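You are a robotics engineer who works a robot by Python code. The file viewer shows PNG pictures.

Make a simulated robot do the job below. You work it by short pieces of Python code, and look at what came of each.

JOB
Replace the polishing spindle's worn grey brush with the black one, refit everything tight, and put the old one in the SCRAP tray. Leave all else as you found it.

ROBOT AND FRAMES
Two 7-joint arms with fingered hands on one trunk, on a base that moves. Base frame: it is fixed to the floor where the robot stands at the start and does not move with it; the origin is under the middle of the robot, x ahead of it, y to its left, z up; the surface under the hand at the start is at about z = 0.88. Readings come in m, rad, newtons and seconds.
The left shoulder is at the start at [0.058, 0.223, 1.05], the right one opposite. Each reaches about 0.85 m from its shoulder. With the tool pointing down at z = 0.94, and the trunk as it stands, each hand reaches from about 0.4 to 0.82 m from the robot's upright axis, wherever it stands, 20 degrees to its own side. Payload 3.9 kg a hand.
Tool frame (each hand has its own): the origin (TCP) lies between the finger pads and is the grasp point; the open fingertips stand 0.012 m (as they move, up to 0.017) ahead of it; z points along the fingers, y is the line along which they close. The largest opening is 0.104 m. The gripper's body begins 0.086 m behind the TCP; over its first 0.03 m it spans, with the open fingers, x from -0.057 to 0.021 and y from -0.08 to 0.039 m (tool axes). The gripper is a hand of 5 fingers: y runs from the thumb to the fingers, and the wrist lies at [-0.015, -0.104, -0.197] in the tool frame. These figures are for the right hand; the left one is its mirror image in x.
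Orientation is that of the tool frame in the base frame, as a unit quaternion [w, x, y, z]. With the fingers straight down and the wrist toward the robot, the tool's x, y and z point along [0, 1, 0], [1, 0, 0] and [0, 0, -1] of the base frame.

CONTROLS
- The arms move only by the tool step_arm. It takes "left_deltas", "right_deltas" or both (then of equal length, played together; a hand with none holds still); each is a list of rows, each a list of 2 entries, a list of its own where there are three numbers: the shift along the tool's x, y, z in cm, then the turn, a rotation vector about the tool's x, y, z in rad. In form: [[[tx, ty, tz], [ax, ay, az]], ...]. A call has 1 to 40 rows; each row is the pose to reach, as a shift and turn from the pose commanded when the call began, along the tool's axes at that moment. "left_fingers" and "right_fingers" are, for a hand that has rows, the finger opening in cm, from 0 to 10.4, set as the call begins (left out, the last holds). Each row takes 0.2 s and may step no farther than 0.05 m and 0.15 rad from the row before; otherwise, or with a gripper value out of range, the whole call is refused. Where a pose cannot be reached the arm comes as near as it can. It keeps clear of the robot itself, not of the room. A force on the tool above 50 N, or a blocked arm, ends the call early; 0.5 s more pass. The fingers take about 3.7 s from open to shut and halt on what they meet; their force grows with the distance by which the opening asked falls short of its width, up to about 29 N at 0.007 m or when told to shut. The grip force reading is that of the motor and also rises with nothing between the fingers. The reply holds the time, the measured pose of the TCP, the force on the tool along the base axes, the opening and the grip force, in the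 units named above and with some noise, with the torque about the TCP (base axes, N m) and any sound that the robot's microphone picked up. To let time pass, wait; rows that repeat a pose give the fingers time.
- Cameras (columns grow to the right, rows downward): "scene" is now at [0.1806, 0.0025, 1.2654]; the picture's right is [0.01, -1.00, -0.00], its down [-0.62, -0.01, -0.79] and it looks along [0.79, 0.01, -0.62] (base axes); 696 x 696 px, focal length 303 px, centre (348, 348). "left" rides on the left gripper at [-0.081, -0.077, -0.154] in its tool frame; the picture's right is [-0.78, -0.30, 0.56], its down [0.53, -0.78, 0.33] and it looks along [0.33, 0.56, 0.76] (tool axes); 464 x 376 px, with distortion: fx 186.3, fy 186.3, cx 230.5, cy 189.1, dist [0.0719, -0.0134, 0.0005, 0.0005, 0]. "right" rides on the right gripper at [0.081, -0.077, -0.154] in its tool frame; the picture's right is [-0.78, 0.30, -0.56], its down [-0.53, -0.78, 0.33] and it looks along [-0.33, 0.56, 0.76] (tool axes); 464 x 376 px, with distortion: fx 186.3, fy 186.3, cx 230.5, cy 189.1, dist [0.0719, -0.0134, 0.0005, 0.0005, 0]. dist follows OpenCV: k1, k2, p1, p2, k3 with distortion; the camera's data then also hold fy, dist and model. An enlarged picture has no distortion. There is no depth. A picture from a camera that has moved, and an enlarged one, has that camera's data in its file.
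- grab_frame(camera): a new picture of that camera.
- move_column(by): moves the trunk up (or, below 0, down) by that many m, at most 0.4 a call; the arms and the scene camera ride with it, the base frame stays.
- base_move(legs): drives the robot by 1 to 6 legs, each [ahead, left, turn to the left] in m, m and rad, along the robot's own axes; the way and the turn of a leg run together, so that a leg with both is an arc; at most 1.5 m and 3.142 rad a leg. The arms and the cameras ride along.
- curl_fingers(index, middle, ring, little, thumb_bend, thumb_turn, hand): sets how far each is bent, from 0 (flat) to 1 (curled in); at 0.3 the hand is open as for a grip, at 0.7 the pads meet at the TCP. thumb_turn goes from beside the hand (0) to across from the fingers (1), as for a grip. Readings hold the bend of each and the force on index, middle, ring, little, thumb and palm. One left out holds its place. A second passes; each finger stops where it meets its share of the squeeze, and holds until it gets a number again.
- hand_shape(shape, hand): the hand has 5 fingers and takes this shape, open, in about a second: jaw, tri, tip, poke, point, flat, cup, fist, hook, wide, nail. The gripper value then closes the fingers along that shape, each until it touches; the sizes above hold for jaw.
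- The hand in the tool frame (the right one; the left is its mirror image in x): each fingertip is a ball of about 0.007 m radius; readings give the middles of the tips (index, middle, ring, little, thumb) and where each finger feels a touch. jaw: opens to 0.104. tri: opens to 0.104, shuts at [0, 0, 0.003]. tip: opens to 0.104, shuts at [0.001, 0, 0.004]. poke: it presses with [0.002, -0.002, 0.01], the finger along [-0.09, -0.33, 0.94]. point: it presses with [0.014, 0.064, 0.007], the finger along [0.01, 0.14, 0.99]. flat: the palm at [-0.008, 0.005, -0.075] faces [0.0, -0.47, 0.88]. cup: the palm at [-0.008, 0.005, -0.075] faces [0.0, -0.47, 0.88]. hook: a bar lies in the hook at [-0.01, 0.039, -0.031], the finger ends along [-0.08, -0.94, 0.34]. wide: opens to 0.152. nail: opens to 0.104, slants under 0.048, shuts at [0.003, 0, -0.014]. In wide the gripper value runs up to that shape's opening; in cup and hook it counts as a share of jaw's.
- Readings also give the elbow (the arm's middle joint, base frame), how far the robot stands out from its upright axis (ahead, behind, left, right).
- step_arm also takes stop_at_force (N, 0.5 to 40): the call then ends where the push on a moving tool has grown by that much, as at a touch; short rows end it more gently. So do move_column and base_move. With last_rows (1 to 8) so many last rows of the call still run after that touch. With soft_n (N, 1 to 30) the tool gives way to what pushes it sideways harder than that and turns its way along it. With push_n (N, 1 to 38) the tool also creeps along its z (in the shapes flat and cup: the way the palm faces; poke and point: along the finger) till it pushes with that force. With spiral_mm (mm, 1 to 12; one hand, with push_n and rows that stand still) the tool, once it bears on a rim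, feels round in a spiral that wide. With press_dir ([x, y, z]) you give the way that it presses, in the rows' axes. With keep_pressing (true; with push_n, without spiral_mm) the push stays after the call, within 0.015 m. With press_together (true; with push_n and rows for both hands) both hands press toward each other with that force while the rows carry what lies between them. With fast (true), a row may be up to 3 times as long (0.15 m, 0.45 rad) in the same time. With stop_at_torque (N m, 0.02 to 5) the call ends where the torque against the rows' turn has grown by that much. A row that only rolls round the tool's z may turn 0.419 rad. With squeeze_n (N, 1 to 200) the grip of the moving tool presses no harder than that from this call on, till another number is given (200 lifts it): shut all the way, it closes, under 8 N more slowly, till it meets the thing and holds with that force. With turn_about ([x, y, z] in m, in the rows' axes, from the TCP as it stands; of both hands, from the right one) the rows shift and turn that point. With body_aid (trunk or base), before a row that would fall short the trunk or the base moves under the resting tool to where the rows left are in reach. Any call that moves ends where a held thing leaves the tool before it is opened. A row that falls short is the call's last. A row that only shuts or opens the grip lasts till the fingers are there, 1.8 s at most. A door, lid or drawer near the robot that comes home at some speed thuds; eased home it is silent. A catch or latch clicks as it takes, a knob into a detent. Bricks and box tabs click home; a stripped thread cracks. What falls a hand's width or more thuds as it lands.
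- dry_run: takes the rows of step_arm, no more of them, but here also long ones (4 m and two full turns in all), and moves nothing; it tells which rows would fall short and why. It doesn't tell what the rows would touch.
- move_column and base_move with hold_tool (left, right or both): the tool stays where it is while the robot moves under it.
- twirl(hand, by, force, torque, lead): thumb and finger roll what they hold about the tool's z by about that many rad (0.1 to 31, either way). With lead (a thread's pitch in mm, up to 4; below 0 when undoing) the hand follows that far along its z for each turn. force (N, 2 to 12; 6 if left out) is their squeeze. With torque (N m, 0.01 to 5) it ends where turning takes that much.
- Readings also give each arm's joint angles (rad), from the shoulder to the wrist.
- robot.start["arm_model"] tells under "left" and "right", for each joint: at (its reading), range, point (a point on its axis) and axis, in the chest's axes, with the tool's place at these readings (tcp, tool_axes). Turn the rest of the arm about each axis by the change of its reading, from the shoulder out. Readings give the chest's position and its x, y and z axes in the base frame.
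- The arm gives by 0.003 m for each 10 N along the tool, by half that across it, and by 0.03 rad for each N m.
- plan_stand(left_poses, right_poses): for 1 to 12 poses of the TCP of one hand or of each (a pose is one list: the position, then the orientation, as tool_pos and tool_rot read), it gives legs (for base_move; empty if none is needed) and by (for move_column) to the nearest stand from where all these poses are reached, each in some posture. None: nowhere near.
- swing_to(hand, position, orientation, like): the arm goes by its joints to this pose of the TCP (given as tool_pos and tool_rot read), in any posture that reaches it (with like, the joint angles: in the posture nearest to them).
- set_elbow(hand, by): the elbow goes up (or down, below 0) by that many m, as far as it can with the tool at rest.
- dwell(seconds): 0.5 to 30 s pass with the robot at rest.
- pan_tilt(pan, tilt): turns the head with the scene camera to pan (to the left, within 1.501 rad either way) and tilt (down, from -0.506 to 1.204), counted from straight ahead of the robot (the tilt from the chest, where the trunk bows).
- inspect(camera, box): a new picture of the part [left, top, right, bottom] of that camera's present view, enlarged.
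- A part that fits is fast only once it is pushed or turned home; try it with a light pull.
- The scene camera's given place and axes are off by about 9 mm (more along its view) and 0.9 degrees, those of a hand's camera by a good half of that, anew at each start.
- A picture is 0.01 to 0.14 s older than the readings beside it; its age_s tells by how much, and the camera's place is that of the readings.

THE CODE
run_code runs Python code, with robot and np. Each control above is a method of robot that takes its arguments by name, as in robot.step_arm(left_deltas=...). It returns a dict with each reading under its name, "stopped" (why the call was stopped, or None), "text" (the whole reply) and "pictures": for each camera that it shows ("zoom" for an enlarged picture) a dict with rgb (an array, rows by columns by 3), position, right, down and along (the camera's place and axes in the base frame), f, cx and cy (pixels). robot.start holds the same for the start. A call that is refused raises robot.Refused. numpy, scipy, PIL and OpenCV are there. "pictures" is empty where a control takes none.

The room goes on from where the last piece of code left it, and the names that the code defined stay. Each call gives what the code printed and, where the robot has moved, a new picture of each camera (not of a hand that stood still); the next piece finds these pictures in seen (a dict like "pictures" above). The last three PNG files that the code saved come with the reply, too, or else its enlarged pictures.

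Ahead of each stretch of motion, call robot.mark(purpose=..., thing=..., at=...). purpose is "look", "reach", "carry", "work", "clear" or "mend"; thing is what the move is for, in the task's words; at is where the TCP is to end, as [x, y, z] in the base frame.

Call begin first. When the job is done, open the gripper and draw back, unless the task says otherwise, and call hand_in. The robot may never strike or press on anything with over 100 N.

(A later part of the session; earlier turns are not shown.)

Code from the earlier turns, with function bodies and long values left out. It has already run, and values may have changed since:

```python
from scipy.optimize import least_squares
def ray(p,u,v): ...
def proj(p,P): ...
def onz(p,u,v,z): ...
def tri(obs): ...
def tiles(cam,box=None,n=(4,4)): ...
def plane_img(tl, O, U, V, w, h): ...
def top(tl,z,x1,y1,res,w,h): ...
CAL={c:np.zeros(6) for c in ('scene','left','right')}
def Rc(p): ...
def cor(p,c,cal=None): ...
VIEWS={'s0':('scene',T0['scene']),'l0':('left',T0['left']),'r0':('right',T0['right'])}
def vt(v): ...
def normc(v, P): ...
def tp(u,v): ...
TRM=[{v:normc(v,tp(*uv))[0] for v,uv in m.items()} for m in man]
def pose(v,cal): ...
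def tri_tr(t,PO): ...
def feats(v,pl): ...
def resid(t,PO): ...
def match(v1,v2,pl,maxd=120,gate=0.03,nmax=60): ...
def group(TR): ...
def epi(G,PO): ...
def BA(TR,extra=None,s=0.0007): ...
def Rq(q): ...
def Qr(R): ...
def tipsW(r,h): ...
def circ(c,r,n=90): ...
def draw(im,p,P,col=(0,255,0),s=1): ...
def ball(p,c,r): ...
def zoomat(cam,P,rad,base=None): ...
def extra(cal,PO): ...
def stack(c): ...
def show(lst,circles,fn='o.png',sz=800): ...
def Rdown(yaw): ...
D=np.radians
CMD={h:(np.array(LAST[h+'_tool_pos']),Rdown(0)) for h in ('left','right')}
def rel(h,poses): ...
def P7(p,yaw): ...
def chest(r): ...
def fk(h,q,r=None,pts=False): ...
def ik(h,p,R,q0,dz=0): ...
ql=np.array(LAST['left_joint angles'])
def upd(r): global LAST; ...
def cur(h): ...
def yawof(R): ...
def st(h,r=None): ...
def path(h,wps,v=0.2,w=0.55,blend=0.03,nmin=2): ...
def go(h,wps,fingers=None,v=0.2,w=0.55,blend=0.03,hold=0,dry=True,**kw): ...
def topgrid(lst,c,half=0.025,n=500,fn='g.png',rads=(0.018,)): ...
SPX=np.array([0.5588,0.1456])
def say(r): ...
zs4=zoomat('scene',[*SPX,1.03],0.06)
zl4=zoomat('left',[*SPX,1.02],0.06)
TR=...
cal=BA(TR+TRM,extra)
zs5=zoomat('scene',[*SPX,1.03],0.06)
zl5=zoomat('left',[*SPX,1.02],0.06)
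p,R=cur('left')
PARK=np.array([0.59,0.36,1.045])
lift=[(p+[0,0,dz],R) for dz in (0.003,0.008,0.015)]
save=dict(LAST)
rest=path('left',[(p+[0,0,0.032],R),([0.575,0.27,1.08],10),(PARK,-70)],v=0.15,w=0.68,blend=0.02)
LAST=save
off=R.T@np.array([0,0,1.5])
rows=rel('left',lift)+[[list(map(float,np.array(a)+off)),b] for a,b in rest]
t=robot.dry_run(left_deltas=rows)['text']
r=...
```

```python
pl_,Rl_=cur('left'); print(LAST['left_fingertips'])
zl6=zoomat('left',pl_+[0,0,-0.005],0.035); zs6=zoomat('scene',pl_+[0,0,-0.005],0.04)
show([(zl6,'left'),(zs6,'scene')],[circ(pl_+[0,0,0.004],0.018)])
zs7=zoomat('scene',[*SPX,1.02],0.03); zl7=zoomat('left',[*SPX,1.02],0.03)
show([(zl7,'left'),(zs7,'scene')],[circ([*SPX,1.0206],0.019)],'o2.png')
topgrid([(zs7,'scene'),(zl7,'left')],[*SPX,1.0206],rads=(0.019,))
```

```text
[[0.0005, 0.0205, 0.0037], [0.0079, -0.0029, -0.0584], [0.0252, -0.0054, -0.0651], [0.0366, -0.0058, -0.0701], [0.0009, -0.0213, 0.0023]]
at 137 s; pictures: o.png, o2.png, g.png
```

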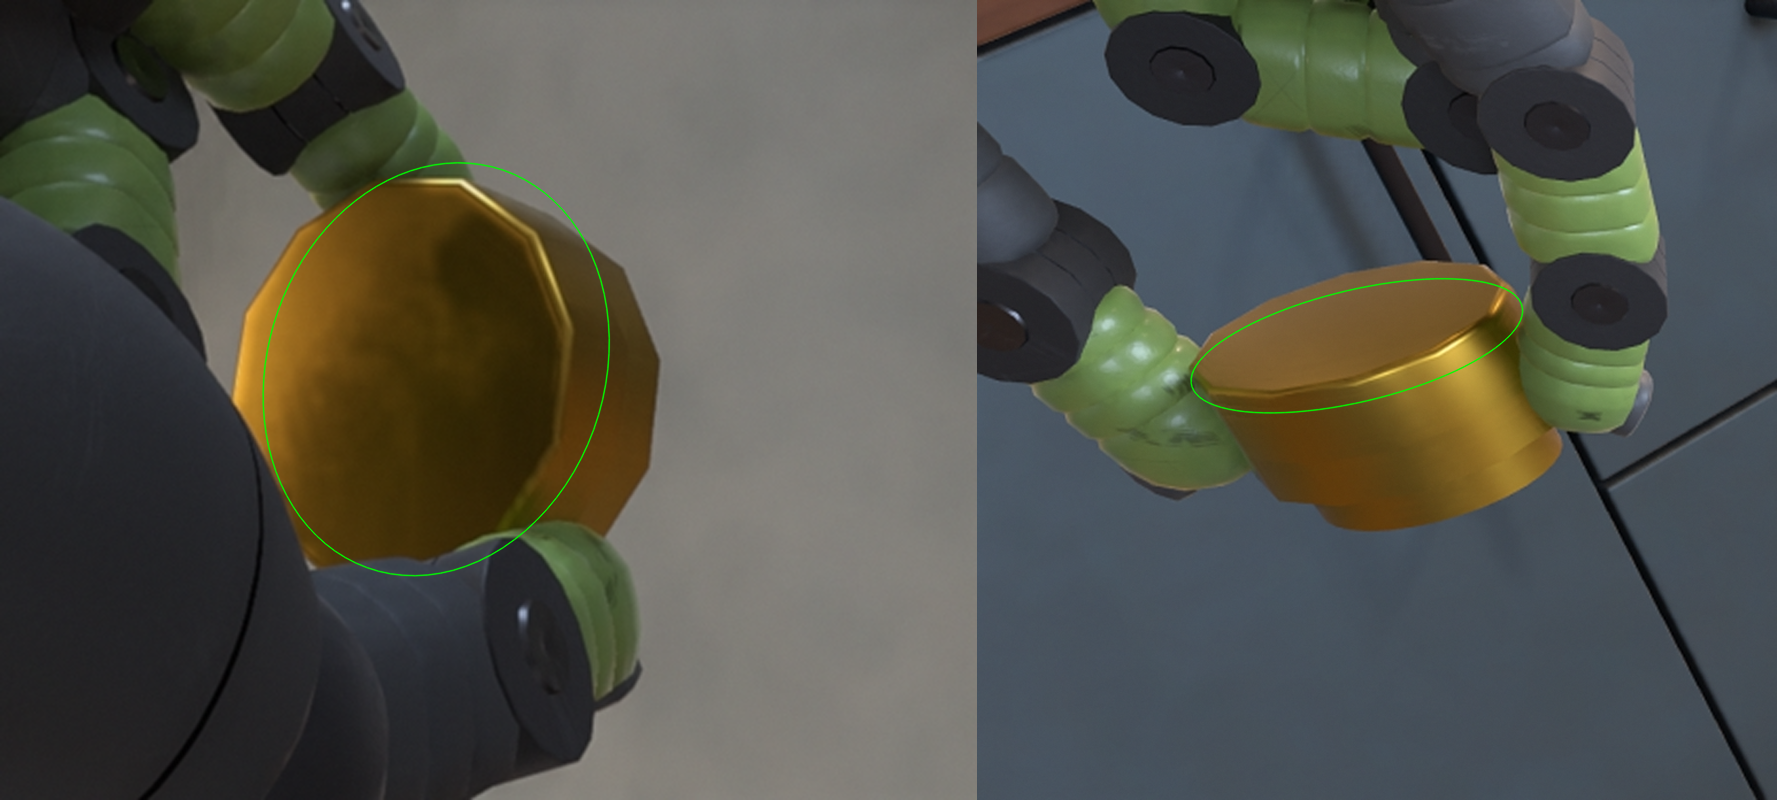

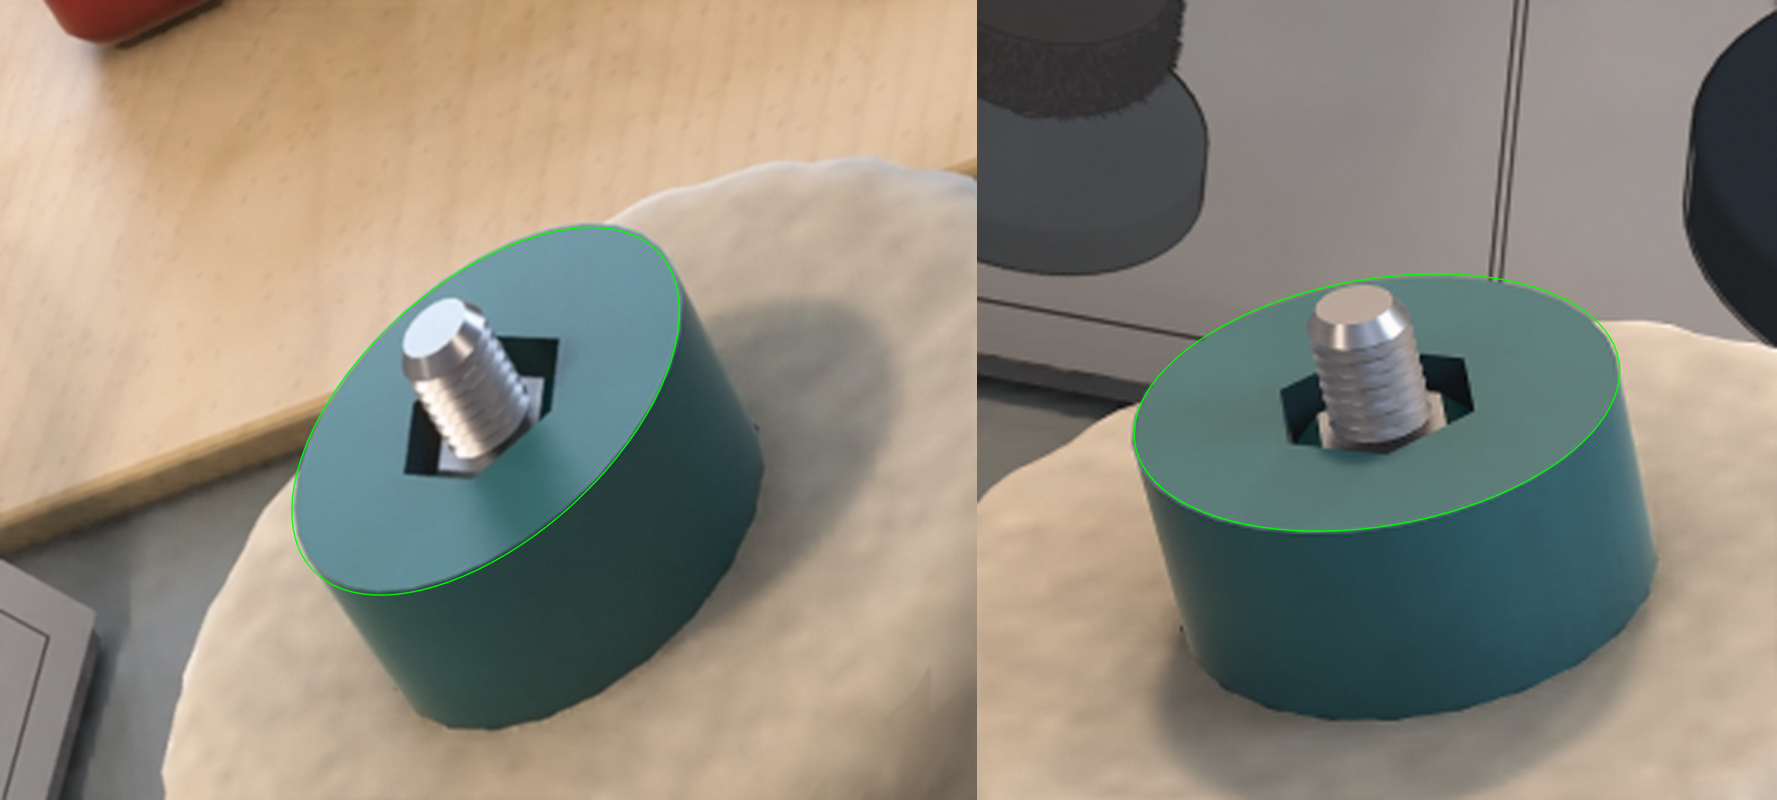

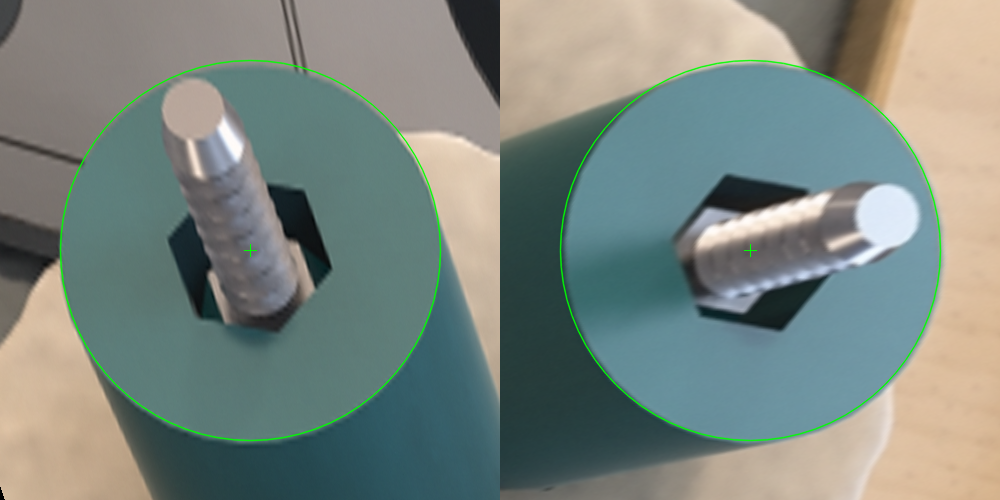

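```python
SPX=np.array([0.5587,0.1455])
robot.mark(purpose="reach",thing="the white wheel's teal hub",at=[0.5587,0.1455,1.015])
r=upd(robot.hand_shape(shape="tri",hand="right")); print(r['right_fingertips'])
r=go('right',[([*SPX,1.058],22)],fingers=5.4,v=0.17)
print(r['right_fingertips'],r['right_joint angles'])
zr8=zoomat('right',[*SPX,1.02],0.05); zs8=zoomat('scene',[*SPX,1.05],0.07); zl8=zoomat('left',[*SPX,1.05],0.07)
topgrid([(zs8,'scene'),(zl8,'left'),(zr8,'right')],[*SPX,1.0206],rads=(0.019,))
tw=tipsW(LAST,'right')
show([(zl8,'left'),(zs8,'scene')],[circ(t,0.007) for t in tw])
```

```text
[[0.0086, 0.0572, 0.0031], [-0.009, 0.0588, 0.004], [-0.025, -0.0066, -0.052], [-0.0371, -0.0092, -0.0573], [0.0, -0.0592, 0.002]]
right t 141.2 stop None pos [0.5577 0.1448 1.0602] yaw 21.6 z [ 0.  0. -1.] F [-0.8, 0.5, 0.7] M [0.01, -0.01, -0.01] open 0.0532 grip 0.0 ff [0.1, 0.1, 0.0, 0.0, 0.0, 0.0]
  | right joints allow a turn about the tool's z of: [0.698, -0.524]
[[0.0088, 0.0346, 0.0044], [-0.0093, 0.0338, 0.0039], [-0.0254, -0.0067, -0.055], [-0.0372, -0.008, -0.0608], [-0.0004, -0.0352, 0.003]] [2.077, -0.073, -1.351, 1.138, -1.833, 1.457, -2.285]
at 141 s; pictures: scene, right, g.png, o.png
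```

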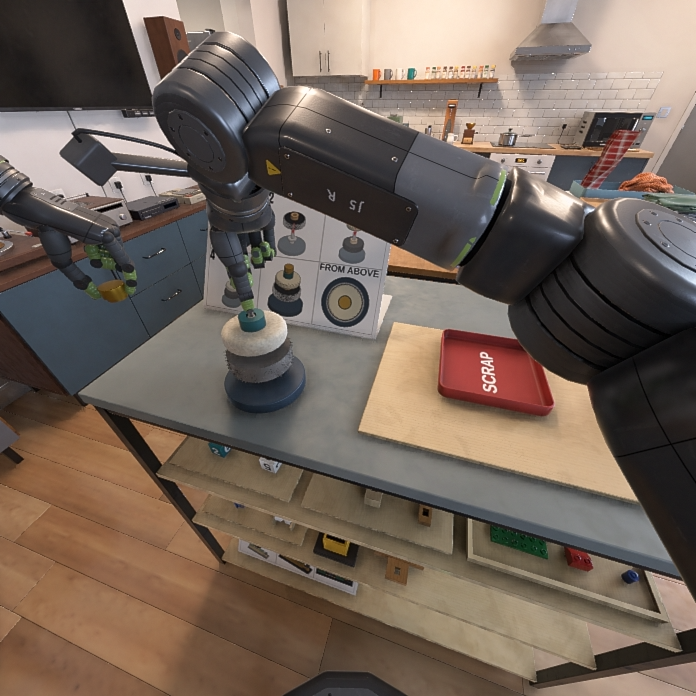

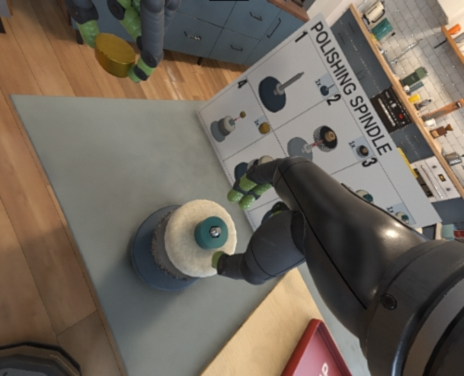

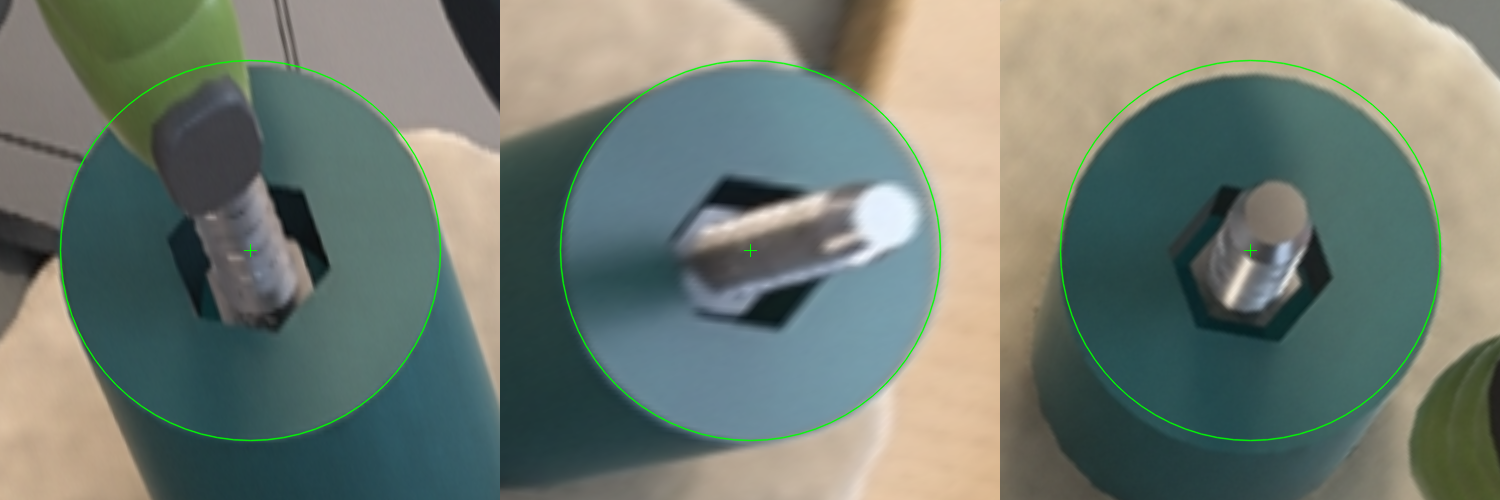

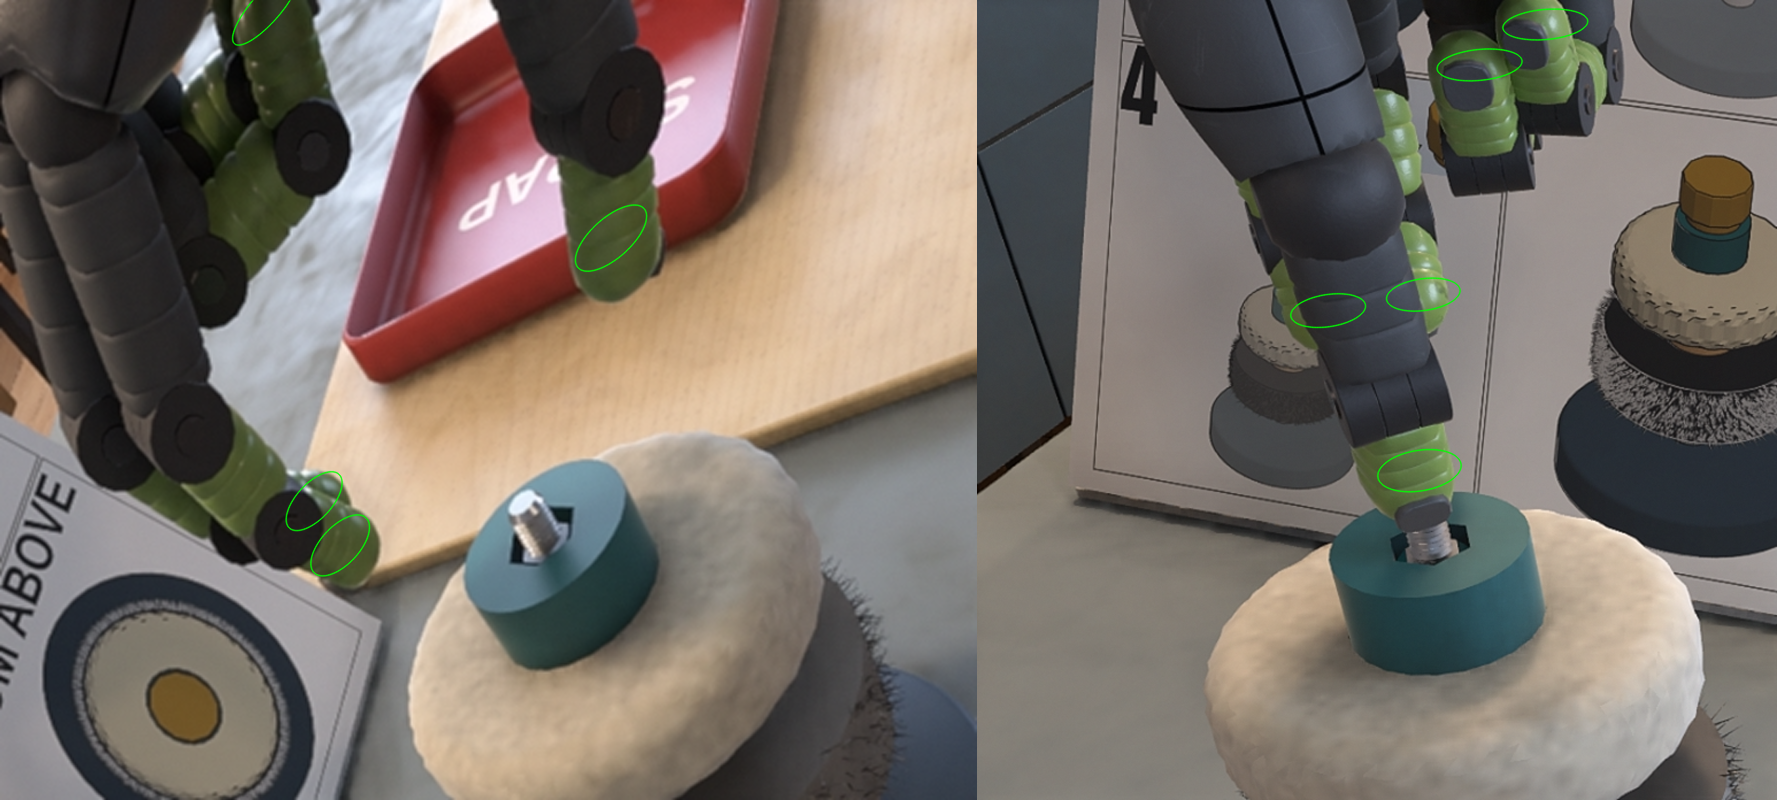

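```python
Z0=[[0,0,0],[0,0,0]]
def grip(h,cm,n=2,**kw):
    r=upd(robot.step_arm(**{h+'_deltas':[Z0]*n,h+'_fingers':cm},**kw)); st(h,r); say(r); print(r[h+'_fingertips'], r.get(h+'_mean force')); return r
GXY=np.array([0.5576,0.1447])
r=go('right',[([*GXY,1.0175],22)],v=0.08)
r=grip('right',0,squeeze_n=16)
GW=cur('right')
zr9=zoomat('right',[*SPX,1.02],0.05); zs9=zoomat('scene',[*SPX,1.01],0.06); zl9=zoomat('left',[*SPX,1.01],0.06)
topgrid([(zs9,'scene'),(zl9,'left'),(zr9,'right')],[*SPX,1.0206],rads=(0.019,))
show([(zl9,'left'),(zs9,'scene')],[]); st('left')
```

```text
right t 142.7 stop None pos [0.556  0.146  1.0164] yaw 22.2 z [ 0.0017 -0.0011 -1.    ] F [-0.2, -0.2, -0.2] M [0.01, 0.04, -0.03] open 0.0532 grip 0.1 ff [0.1, 0.0, 0.0, 0.0, 0.0, 0.0]
  | right joints allow a turn about the tool's z of: [0.873, -0.524]
right t 144.7 stop None pos [0.5565 0.1465 1.0164] yaw 22.3 z [-0.0028 -0.0005 -1.    ] F [2.2, 1.6, 0.4] M [0.04, -0.08, -0.02] open 0.0298 grip 13.5 ff [6.2, 5.7, 0.0, 0.0, 9.1, 0.1]
  | right joints allow a turn about the tool's z of: [0.873, -0.524]
[[0.0091, 0.0215, 0.004], [-0.0094, 0.0233, 0.0042], [-0.0258, -0.0073, -0.0618], [-0.0363, -0.0085, -0.0675], [0.0001, -0.0229, 0.003]] [0.9, 0.29, 0.18]
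left t 144.7 stop None pos [0.59   0.3592 1.0435] yaw -69.7 z [ 0.0059  0.0011 -1.    ] F [-0.6, 0.1, -1.5] M [0.0, -0.02, 0.01] open 0.0237 grip 29.1 ff [29.5, 0.0, 0.0, 0.1, 28.9, 0.0]
at 145 s; pictures: scene, right, g.png, o.png
```

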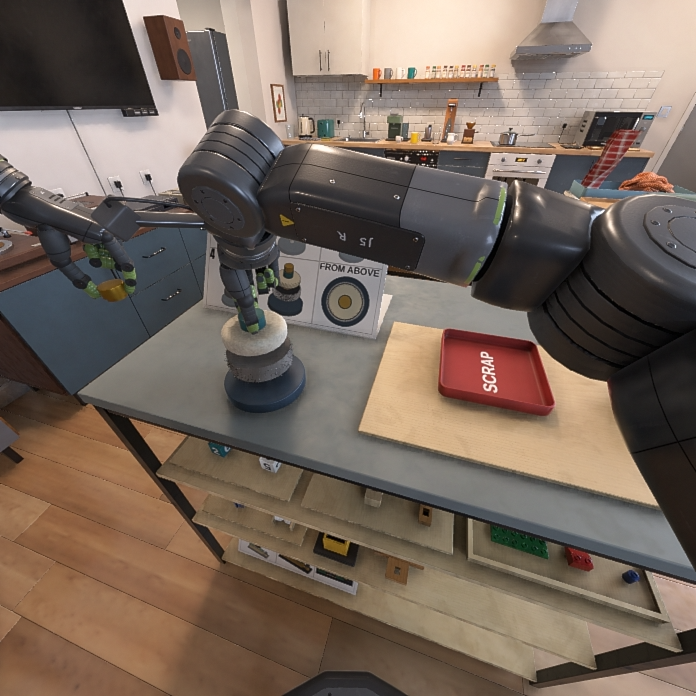

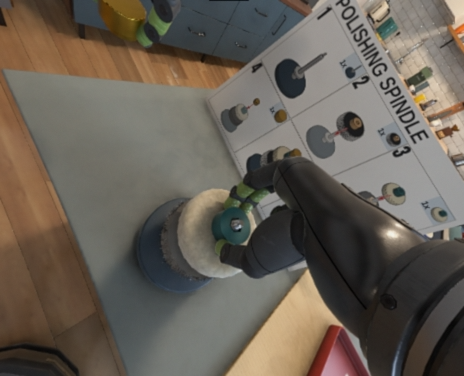

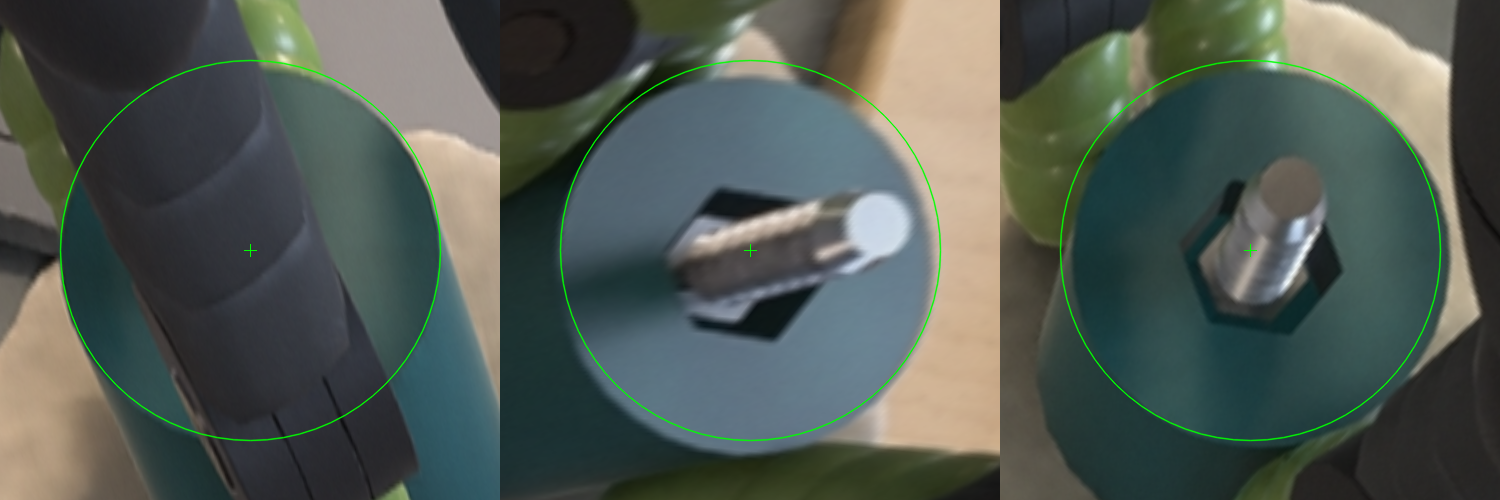

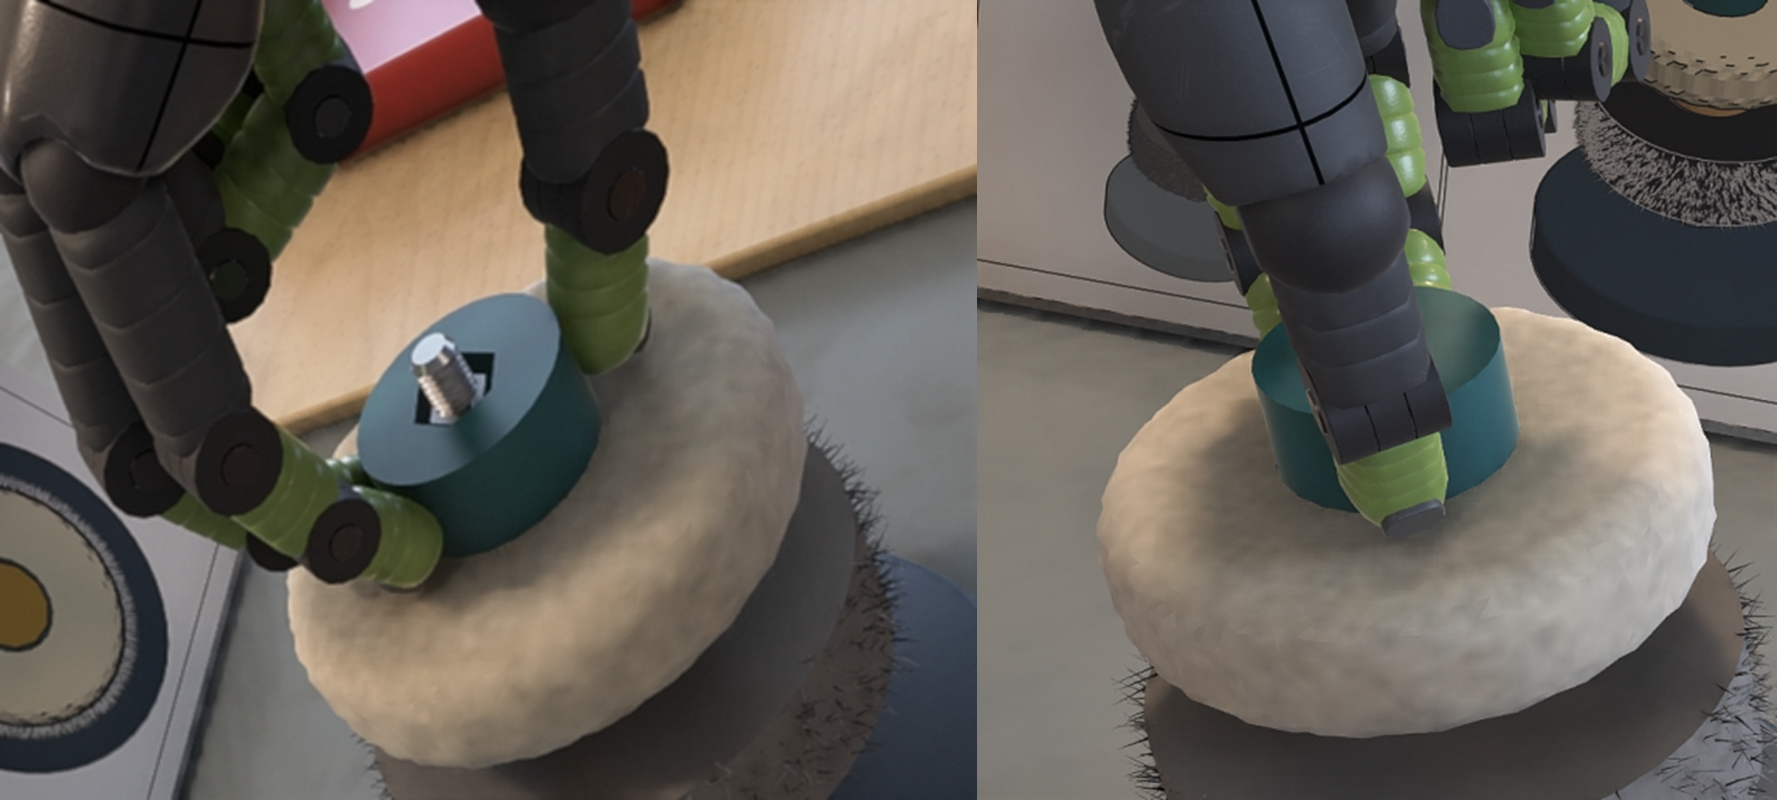

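```python
WP=np.array([0.497,-0.085])
robot.mark(purpose="carry",thing="the white wheel, off the spindle onto the board",at=[0.497,-0.085,0.926])
p,R=cur('right')
r=go('right',[(p+[0.0003,0,0.068],R)],v=0.04,stop_at_force=12)
print(r['right_fingertips'])
zr10=zoomat('right',cur('right')[0],0.06); zs10=zoomat('scene',[*SPX,1.03],0.09); zl10=zoomat('left',[*SPX,1.03],0.09)
show([(zl10,'left'),(zs10,'scene')],[circ([*SPX,1.0206+cur('right')[0][2]-p[2]],0.019)])
```

```text
right t 148.3 stop None pos [0.5575 0.1461 1.085 ] yaw 22.3 z [-0.0022 -0.0033 -1.    ] F [0.4, 0.5, -0.5] M [0.04, 0.01, 0.0] open 0.031 grip 15.7 ff [7.2, 7.7, 0.1, 0.0, 13.6, 0.1]
  | right joints allow a turn about the tool's z of: [0.524, -0.524]
[[0.0084, 0.0209, 0.0038], [-0.009, 0.0216, 0.004], [-0.0248, -0.0041, -0.0658], [-0.0369, -0.0055, -0.0707], [0.0001, -0.0229, 0.003]]
at 148 s; pictures: scene, right, o.png
```

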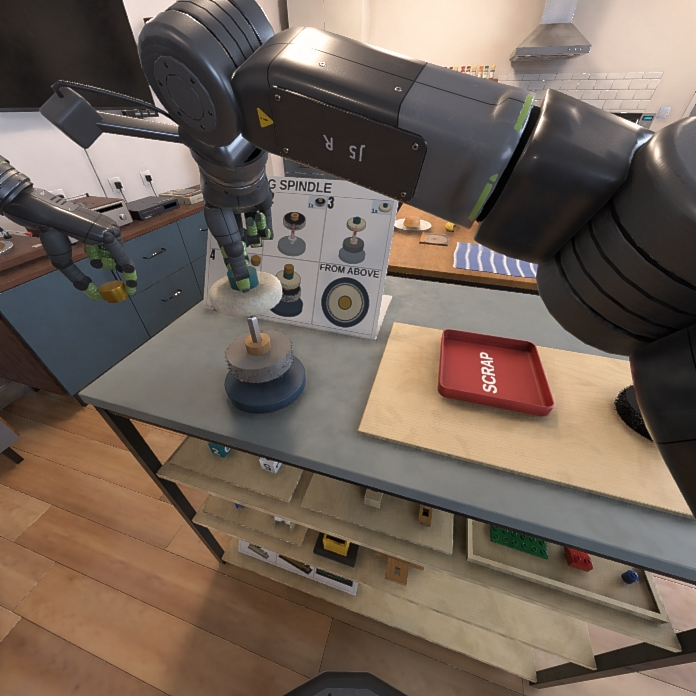

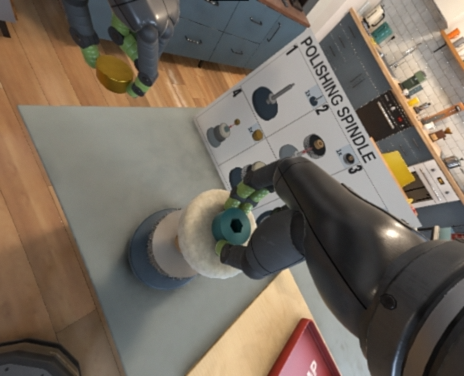

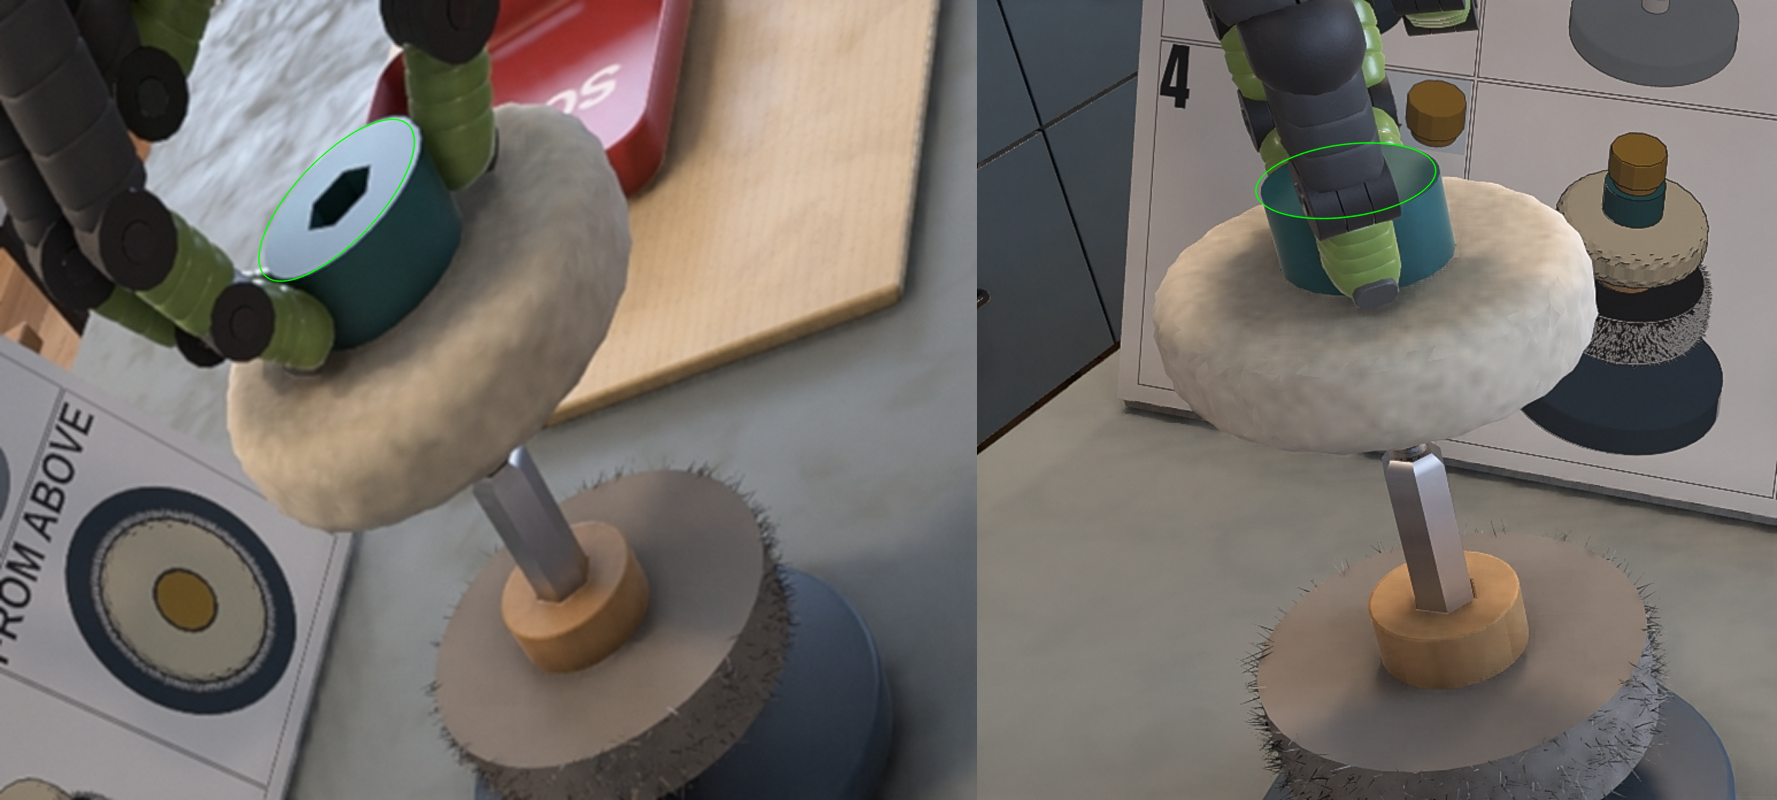

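```python
WUP=cur('right')
s=800/zs10['rgb'].shape[0]; s2=800/zl10['rgb'].shape[0]
pts=[(cor(zs10,'scene'),(u-977)/s,v/s) for u,v in ((1369,603),(1440,640),(1490,626),(1522,585),(1490,553))]+[(cor(zl10,'left'),u/s2,v/s2) for u,v in ((502,610),(535,637),(590,614),(632,552),(603,521))]
sol=least_squares(lambda x:[np.linalg.norm(onz(p,u,v,x[2])[:2]-x[:2])-0.019 for p,u,v in pts],[*SPX,0.977]); print(sol.x,sol.fun)
GH=sol.x[2]
assert GH+0.0686>1.036
zdown=1.0164-GH+0.886; print(zdown)
p,R=cur('right')
r=go('right',[([0.535,0.045,1.087],17),([*WP,1.0],10),([*WP,zdown+0.008],10)],v=0.17,blend=0.05)
r=go('right',[([*WP,zdown-0.006],10)],v=0.015,stop_at_force=2.5)
```

```text
[0.5577 0.1452 0.9748] [ 0.0001 -0.0003  0.0002  0.0004  0.0008 -0.0003  0.0004 -0.0001  0.0011 -0.0004]
0.9275740020840568
right t 151.2 stop None pos [ 0.498  -0.0863  0.9346] yaw 10.2 z [ 0.0044 -0.001  -1.    ] F [0.3, -1.1, -1.0] M [-0.04, -0.02, -0.01] open 0.031 grip 16.1 ff [7.3, 7.5, 0.1, 0.1, 13.6, 0.0]
  | right joints allow a turn about the tool's z of: [5.411, -0.698]
right t 152.8 stop stopped in row 6 (right hand): the force on the tool changed by as much as was asked; the commanded pose now lies on the row's line, as far along as the tool got pos [ 0.4981 -0.0852  0.9285] yaw 10.2 z [ 0.0015 -0.0013 -1.    ] F [0.6, -0.5, 0.6] M [0.02, 0.02, -0.02] open 0.0303 grip 16.5 ff [6.5, 8.0, 0.0, 0.0, 13.7, 0.0]
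  | right joints allow a turn about the tool's z of: [5.411, -0.698]
  | stopped in row 6 (right hand): the force on the tool changed by as much as was asked; the commanded pose now lies on the row's line, as far along as the tool got
at 153 s; pictures: scene, right
```

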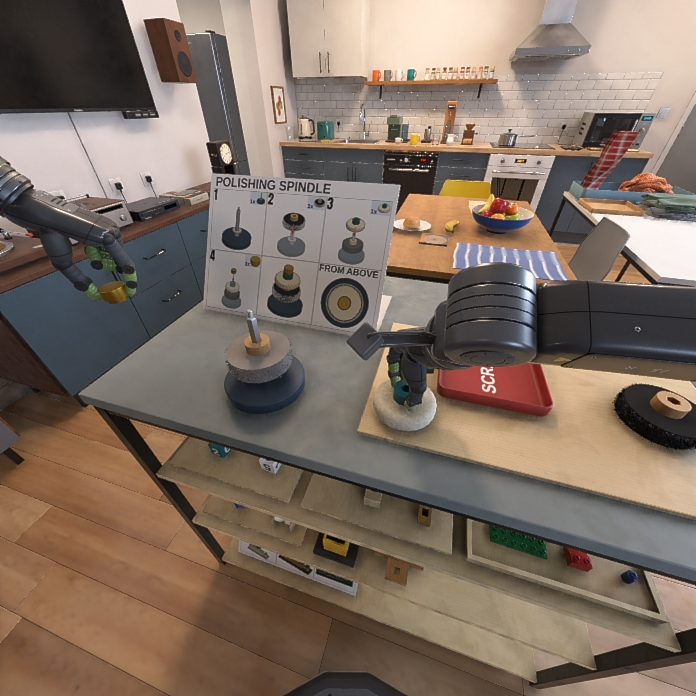

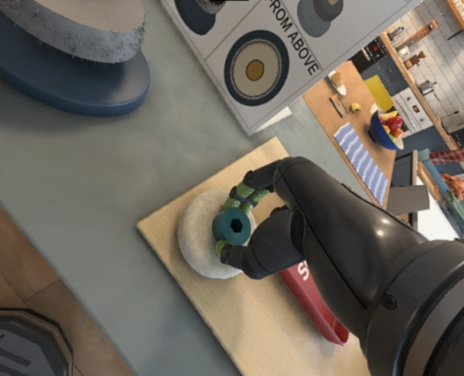

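```python
WDOWN=cur('right')
robot.mark(purpose="clear",thing="the white wheel",at=[0.50,-0.08,0.97])
r=grip('right',5.4,n=1)
zr11=zoomat('right',cur('right')[0],0.05)
robot.mark(purpose="reach",thing="the worn grey brush's hub",at=[0.5574,0.146,0.972])
p,R=cur('right')
GXY=np.array([0.5574,0.1460])
r=go('right',[(p+[0,0,0.07],10),([0.54,0.07,1.06],19),([*GXY,1.062],22),([*GXY,1.015],22)],v=0.17,blend=0.03)
zr12=zoomat('right',[*SPX,0.99],0.05); zs12=zoomat('scene',[*SPX,1.02],0.08); zl12=zoomat('left',[*SPX,1.03],0.08)
topgrid([(zs12,'scene'),(zl12,'left'),(zr12,'right')],[*SPX,GH],rads=(0.019,))
show([(zl12,'left'),(zs12,'scene')],[circ([*SPX,1.029+0.043],0.004)])
```

```text
right t 154.6 stop None pos [ 0.4979 -0.0851  0.9284] yaw 10.0 z [-0.0031  0.0026 -1.    ] F [0.6, 0.5, -0.6] M [0.01, -0.02, -0.02] open 0.0538 grip 0.1 ff [0.0, 0.0, 0.0, 0.0, 0.0, 0.0]
  | right joints allow a turn about the tool's z of: [5.411, -0.698]
[[0.009, 0.0346, 0.0036], [-0.0087, 0.0337, 0.0041], [-0.0246, -0.0065, -0.0561], [-0.0369, -0.008, -0.0618], [-0.0002, -0.0345, 0.0029]] [0.13, -0.07, 0.32]
right t 157.6 stop None pos [0.5568 0.1458 1.0154] yaw 22.0 z [ 0.0033 -0.0022 -1.    ] F [-0.3, 0.8, 0.9] M [-0.01, 0.01, -0.04] open 0.0539 grip 0.1 ff [0.1, 0.0, 0.0, 0.0, 0.0, 0.1]
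  | right joints allow a turn about the tool's z of: [0.698, -0.524]
at 158 s; pictures: scene, right, g.png, o.png
```

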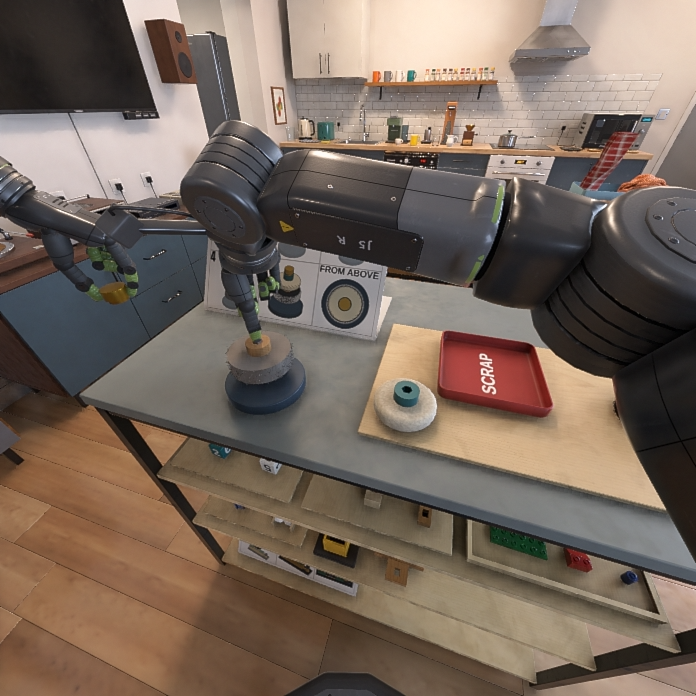

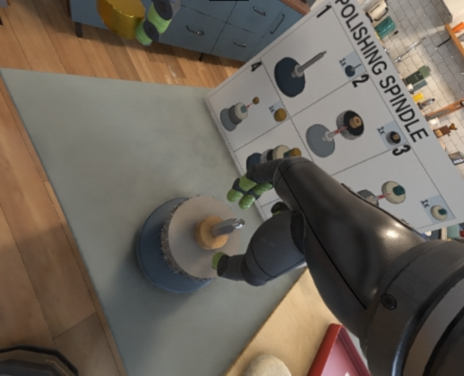

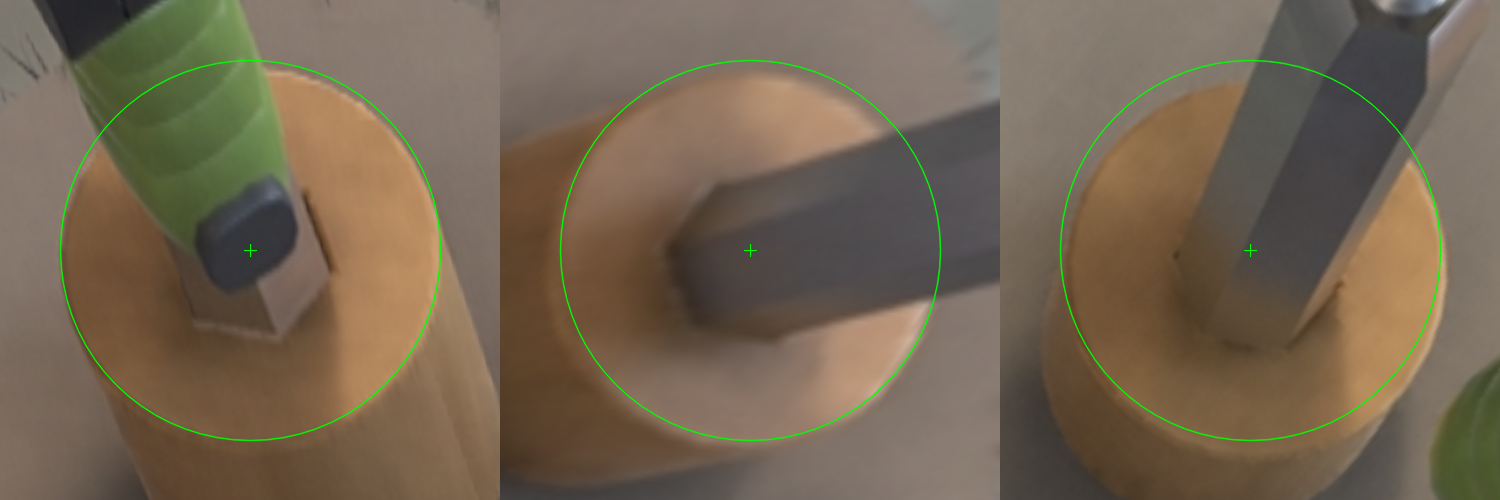

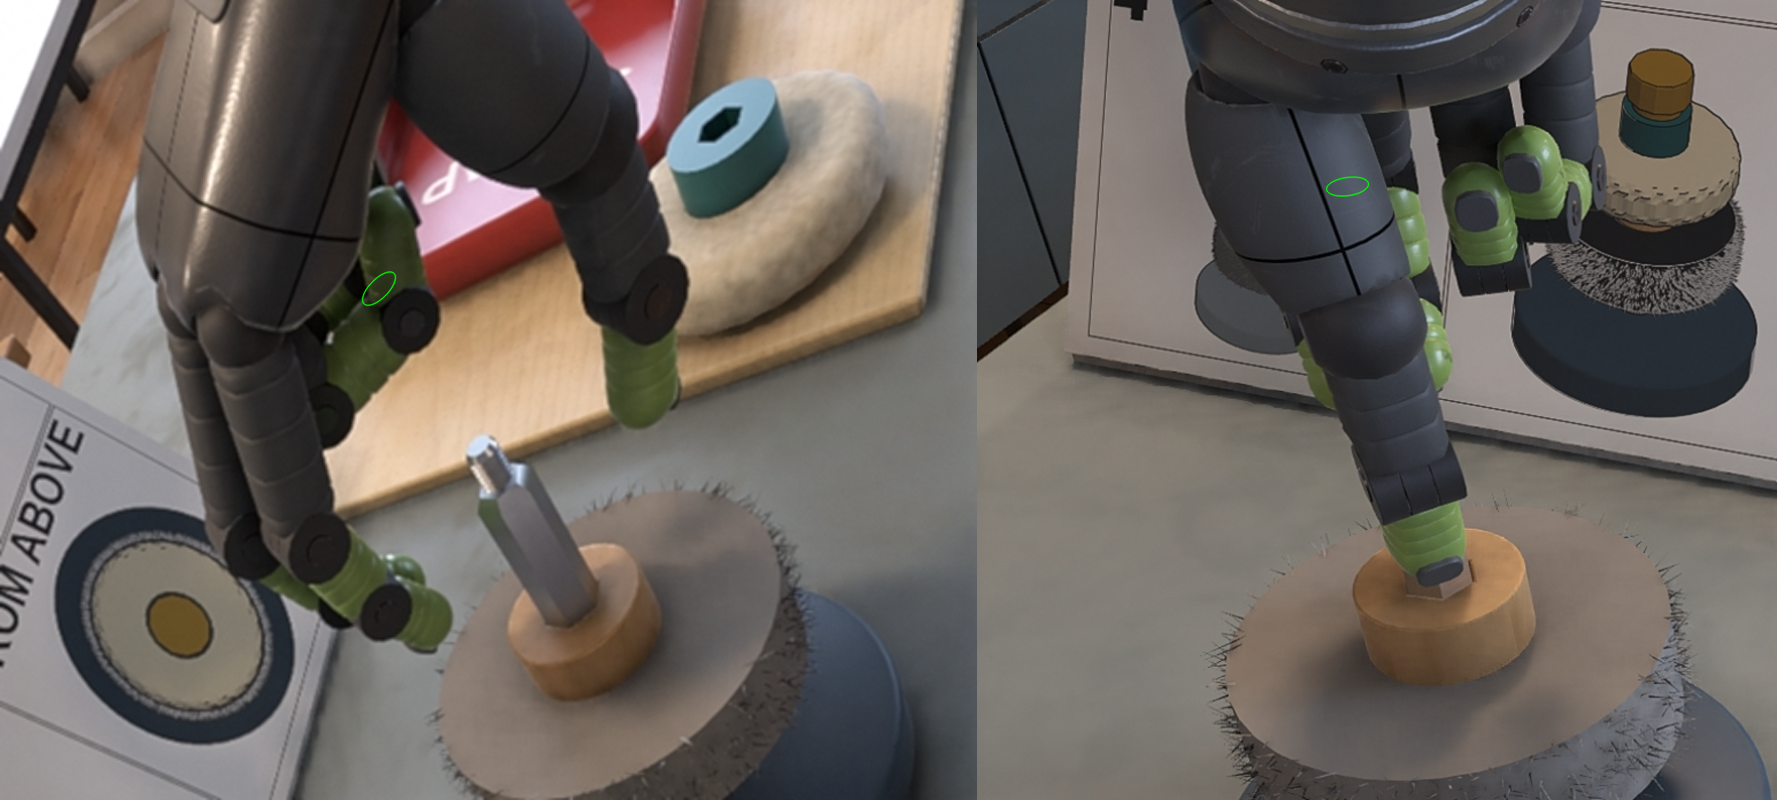

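```python
r=go('right',[([0.5568,0.1456,0.9718],22)],v=0.07)
r=grip('right',0,squeeze_n=18)
GG=cur('right'); zr13=zoomat('right',cur('right')[0],0.05)
assert r['right_opening']>0.026 and r['right_grasp_force']>8
robot.mark(purpose="carry",thing="the worn grey brush, off the spindle into the SCRAP tray",at=[0.585,-0.25,0.935])
p,R=cur('right')
r=go('right',[(p+[0.0003,0,0.116],R)],v=0.04,stop_at_force=12)
GUP=cur('right')
zr14=zoomat('right',cur('right')[0],0.06); zs14=zoomat('scene',[*SPX,1.0],0.11); zl14=zoomat('left',[*SPX,1.0],0.11)
show([(zl14,'left'),(zs14,'scene')],[circ([*SPX,GH+cur('right')[0][2]-p[2]],0.019),circ([*SPX,0.926],0.02)])
```

```text
right t 159.1 stop None pos [0.557  0.1464 0.9727] yaw 21.9 z [ 0.0017  0.0061 -1.    ] F [0.1, 0.1, -0.3] M [-0.03, 0.02, -0.02] open 0.0539 grip 0.1 ff [0.0, 0.0, 0.0, 0.1, 0.1, 0.0]
  | right joints allow a turn about the tool's z of: [0.873, -0.524]
right t 161.1 stop None pos [0.5572 0.1464 0.9727] yaw 21.9 z [ 0.0017  0.0061 -1.    ] F [1.1, 0.1, 0.6] M [-0.03, -0.01, -0.02] open 0.032 grip 13.2 ff [5.0, 6.5, 0.0, 0.1, 10.1, 0.0]
  | right joints allow a turn about the tool's z of: [0.873, -0.524]
[[0.0088, 0.0218, 0.0043], [-0.0092, 0.0232, 0.0041], [-0.0247, -0.0073, -0.0621], [-0.0358, -0.0076, -0.0671], [-0.0008, -0.0226, 0.0028]] [0.5, 0.2, 0.18]
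right t 166.4 stop None pos [0.5576 0.1469 1.0871] yaw 21.9 z [ 0.      0.0072 -1.    ] F [0.3, -0.4, -1.9] M [-0.02, 0.01, 0.0] open 0.0295 grip 18.1 ff [7.3, 9.0, 0.0, 0.0, 15.1, 0.0]
  | right joints allow a turn about the tool's z of: [0.524, -0.524]
at 166 s; pictures: scene, right, o.png
```

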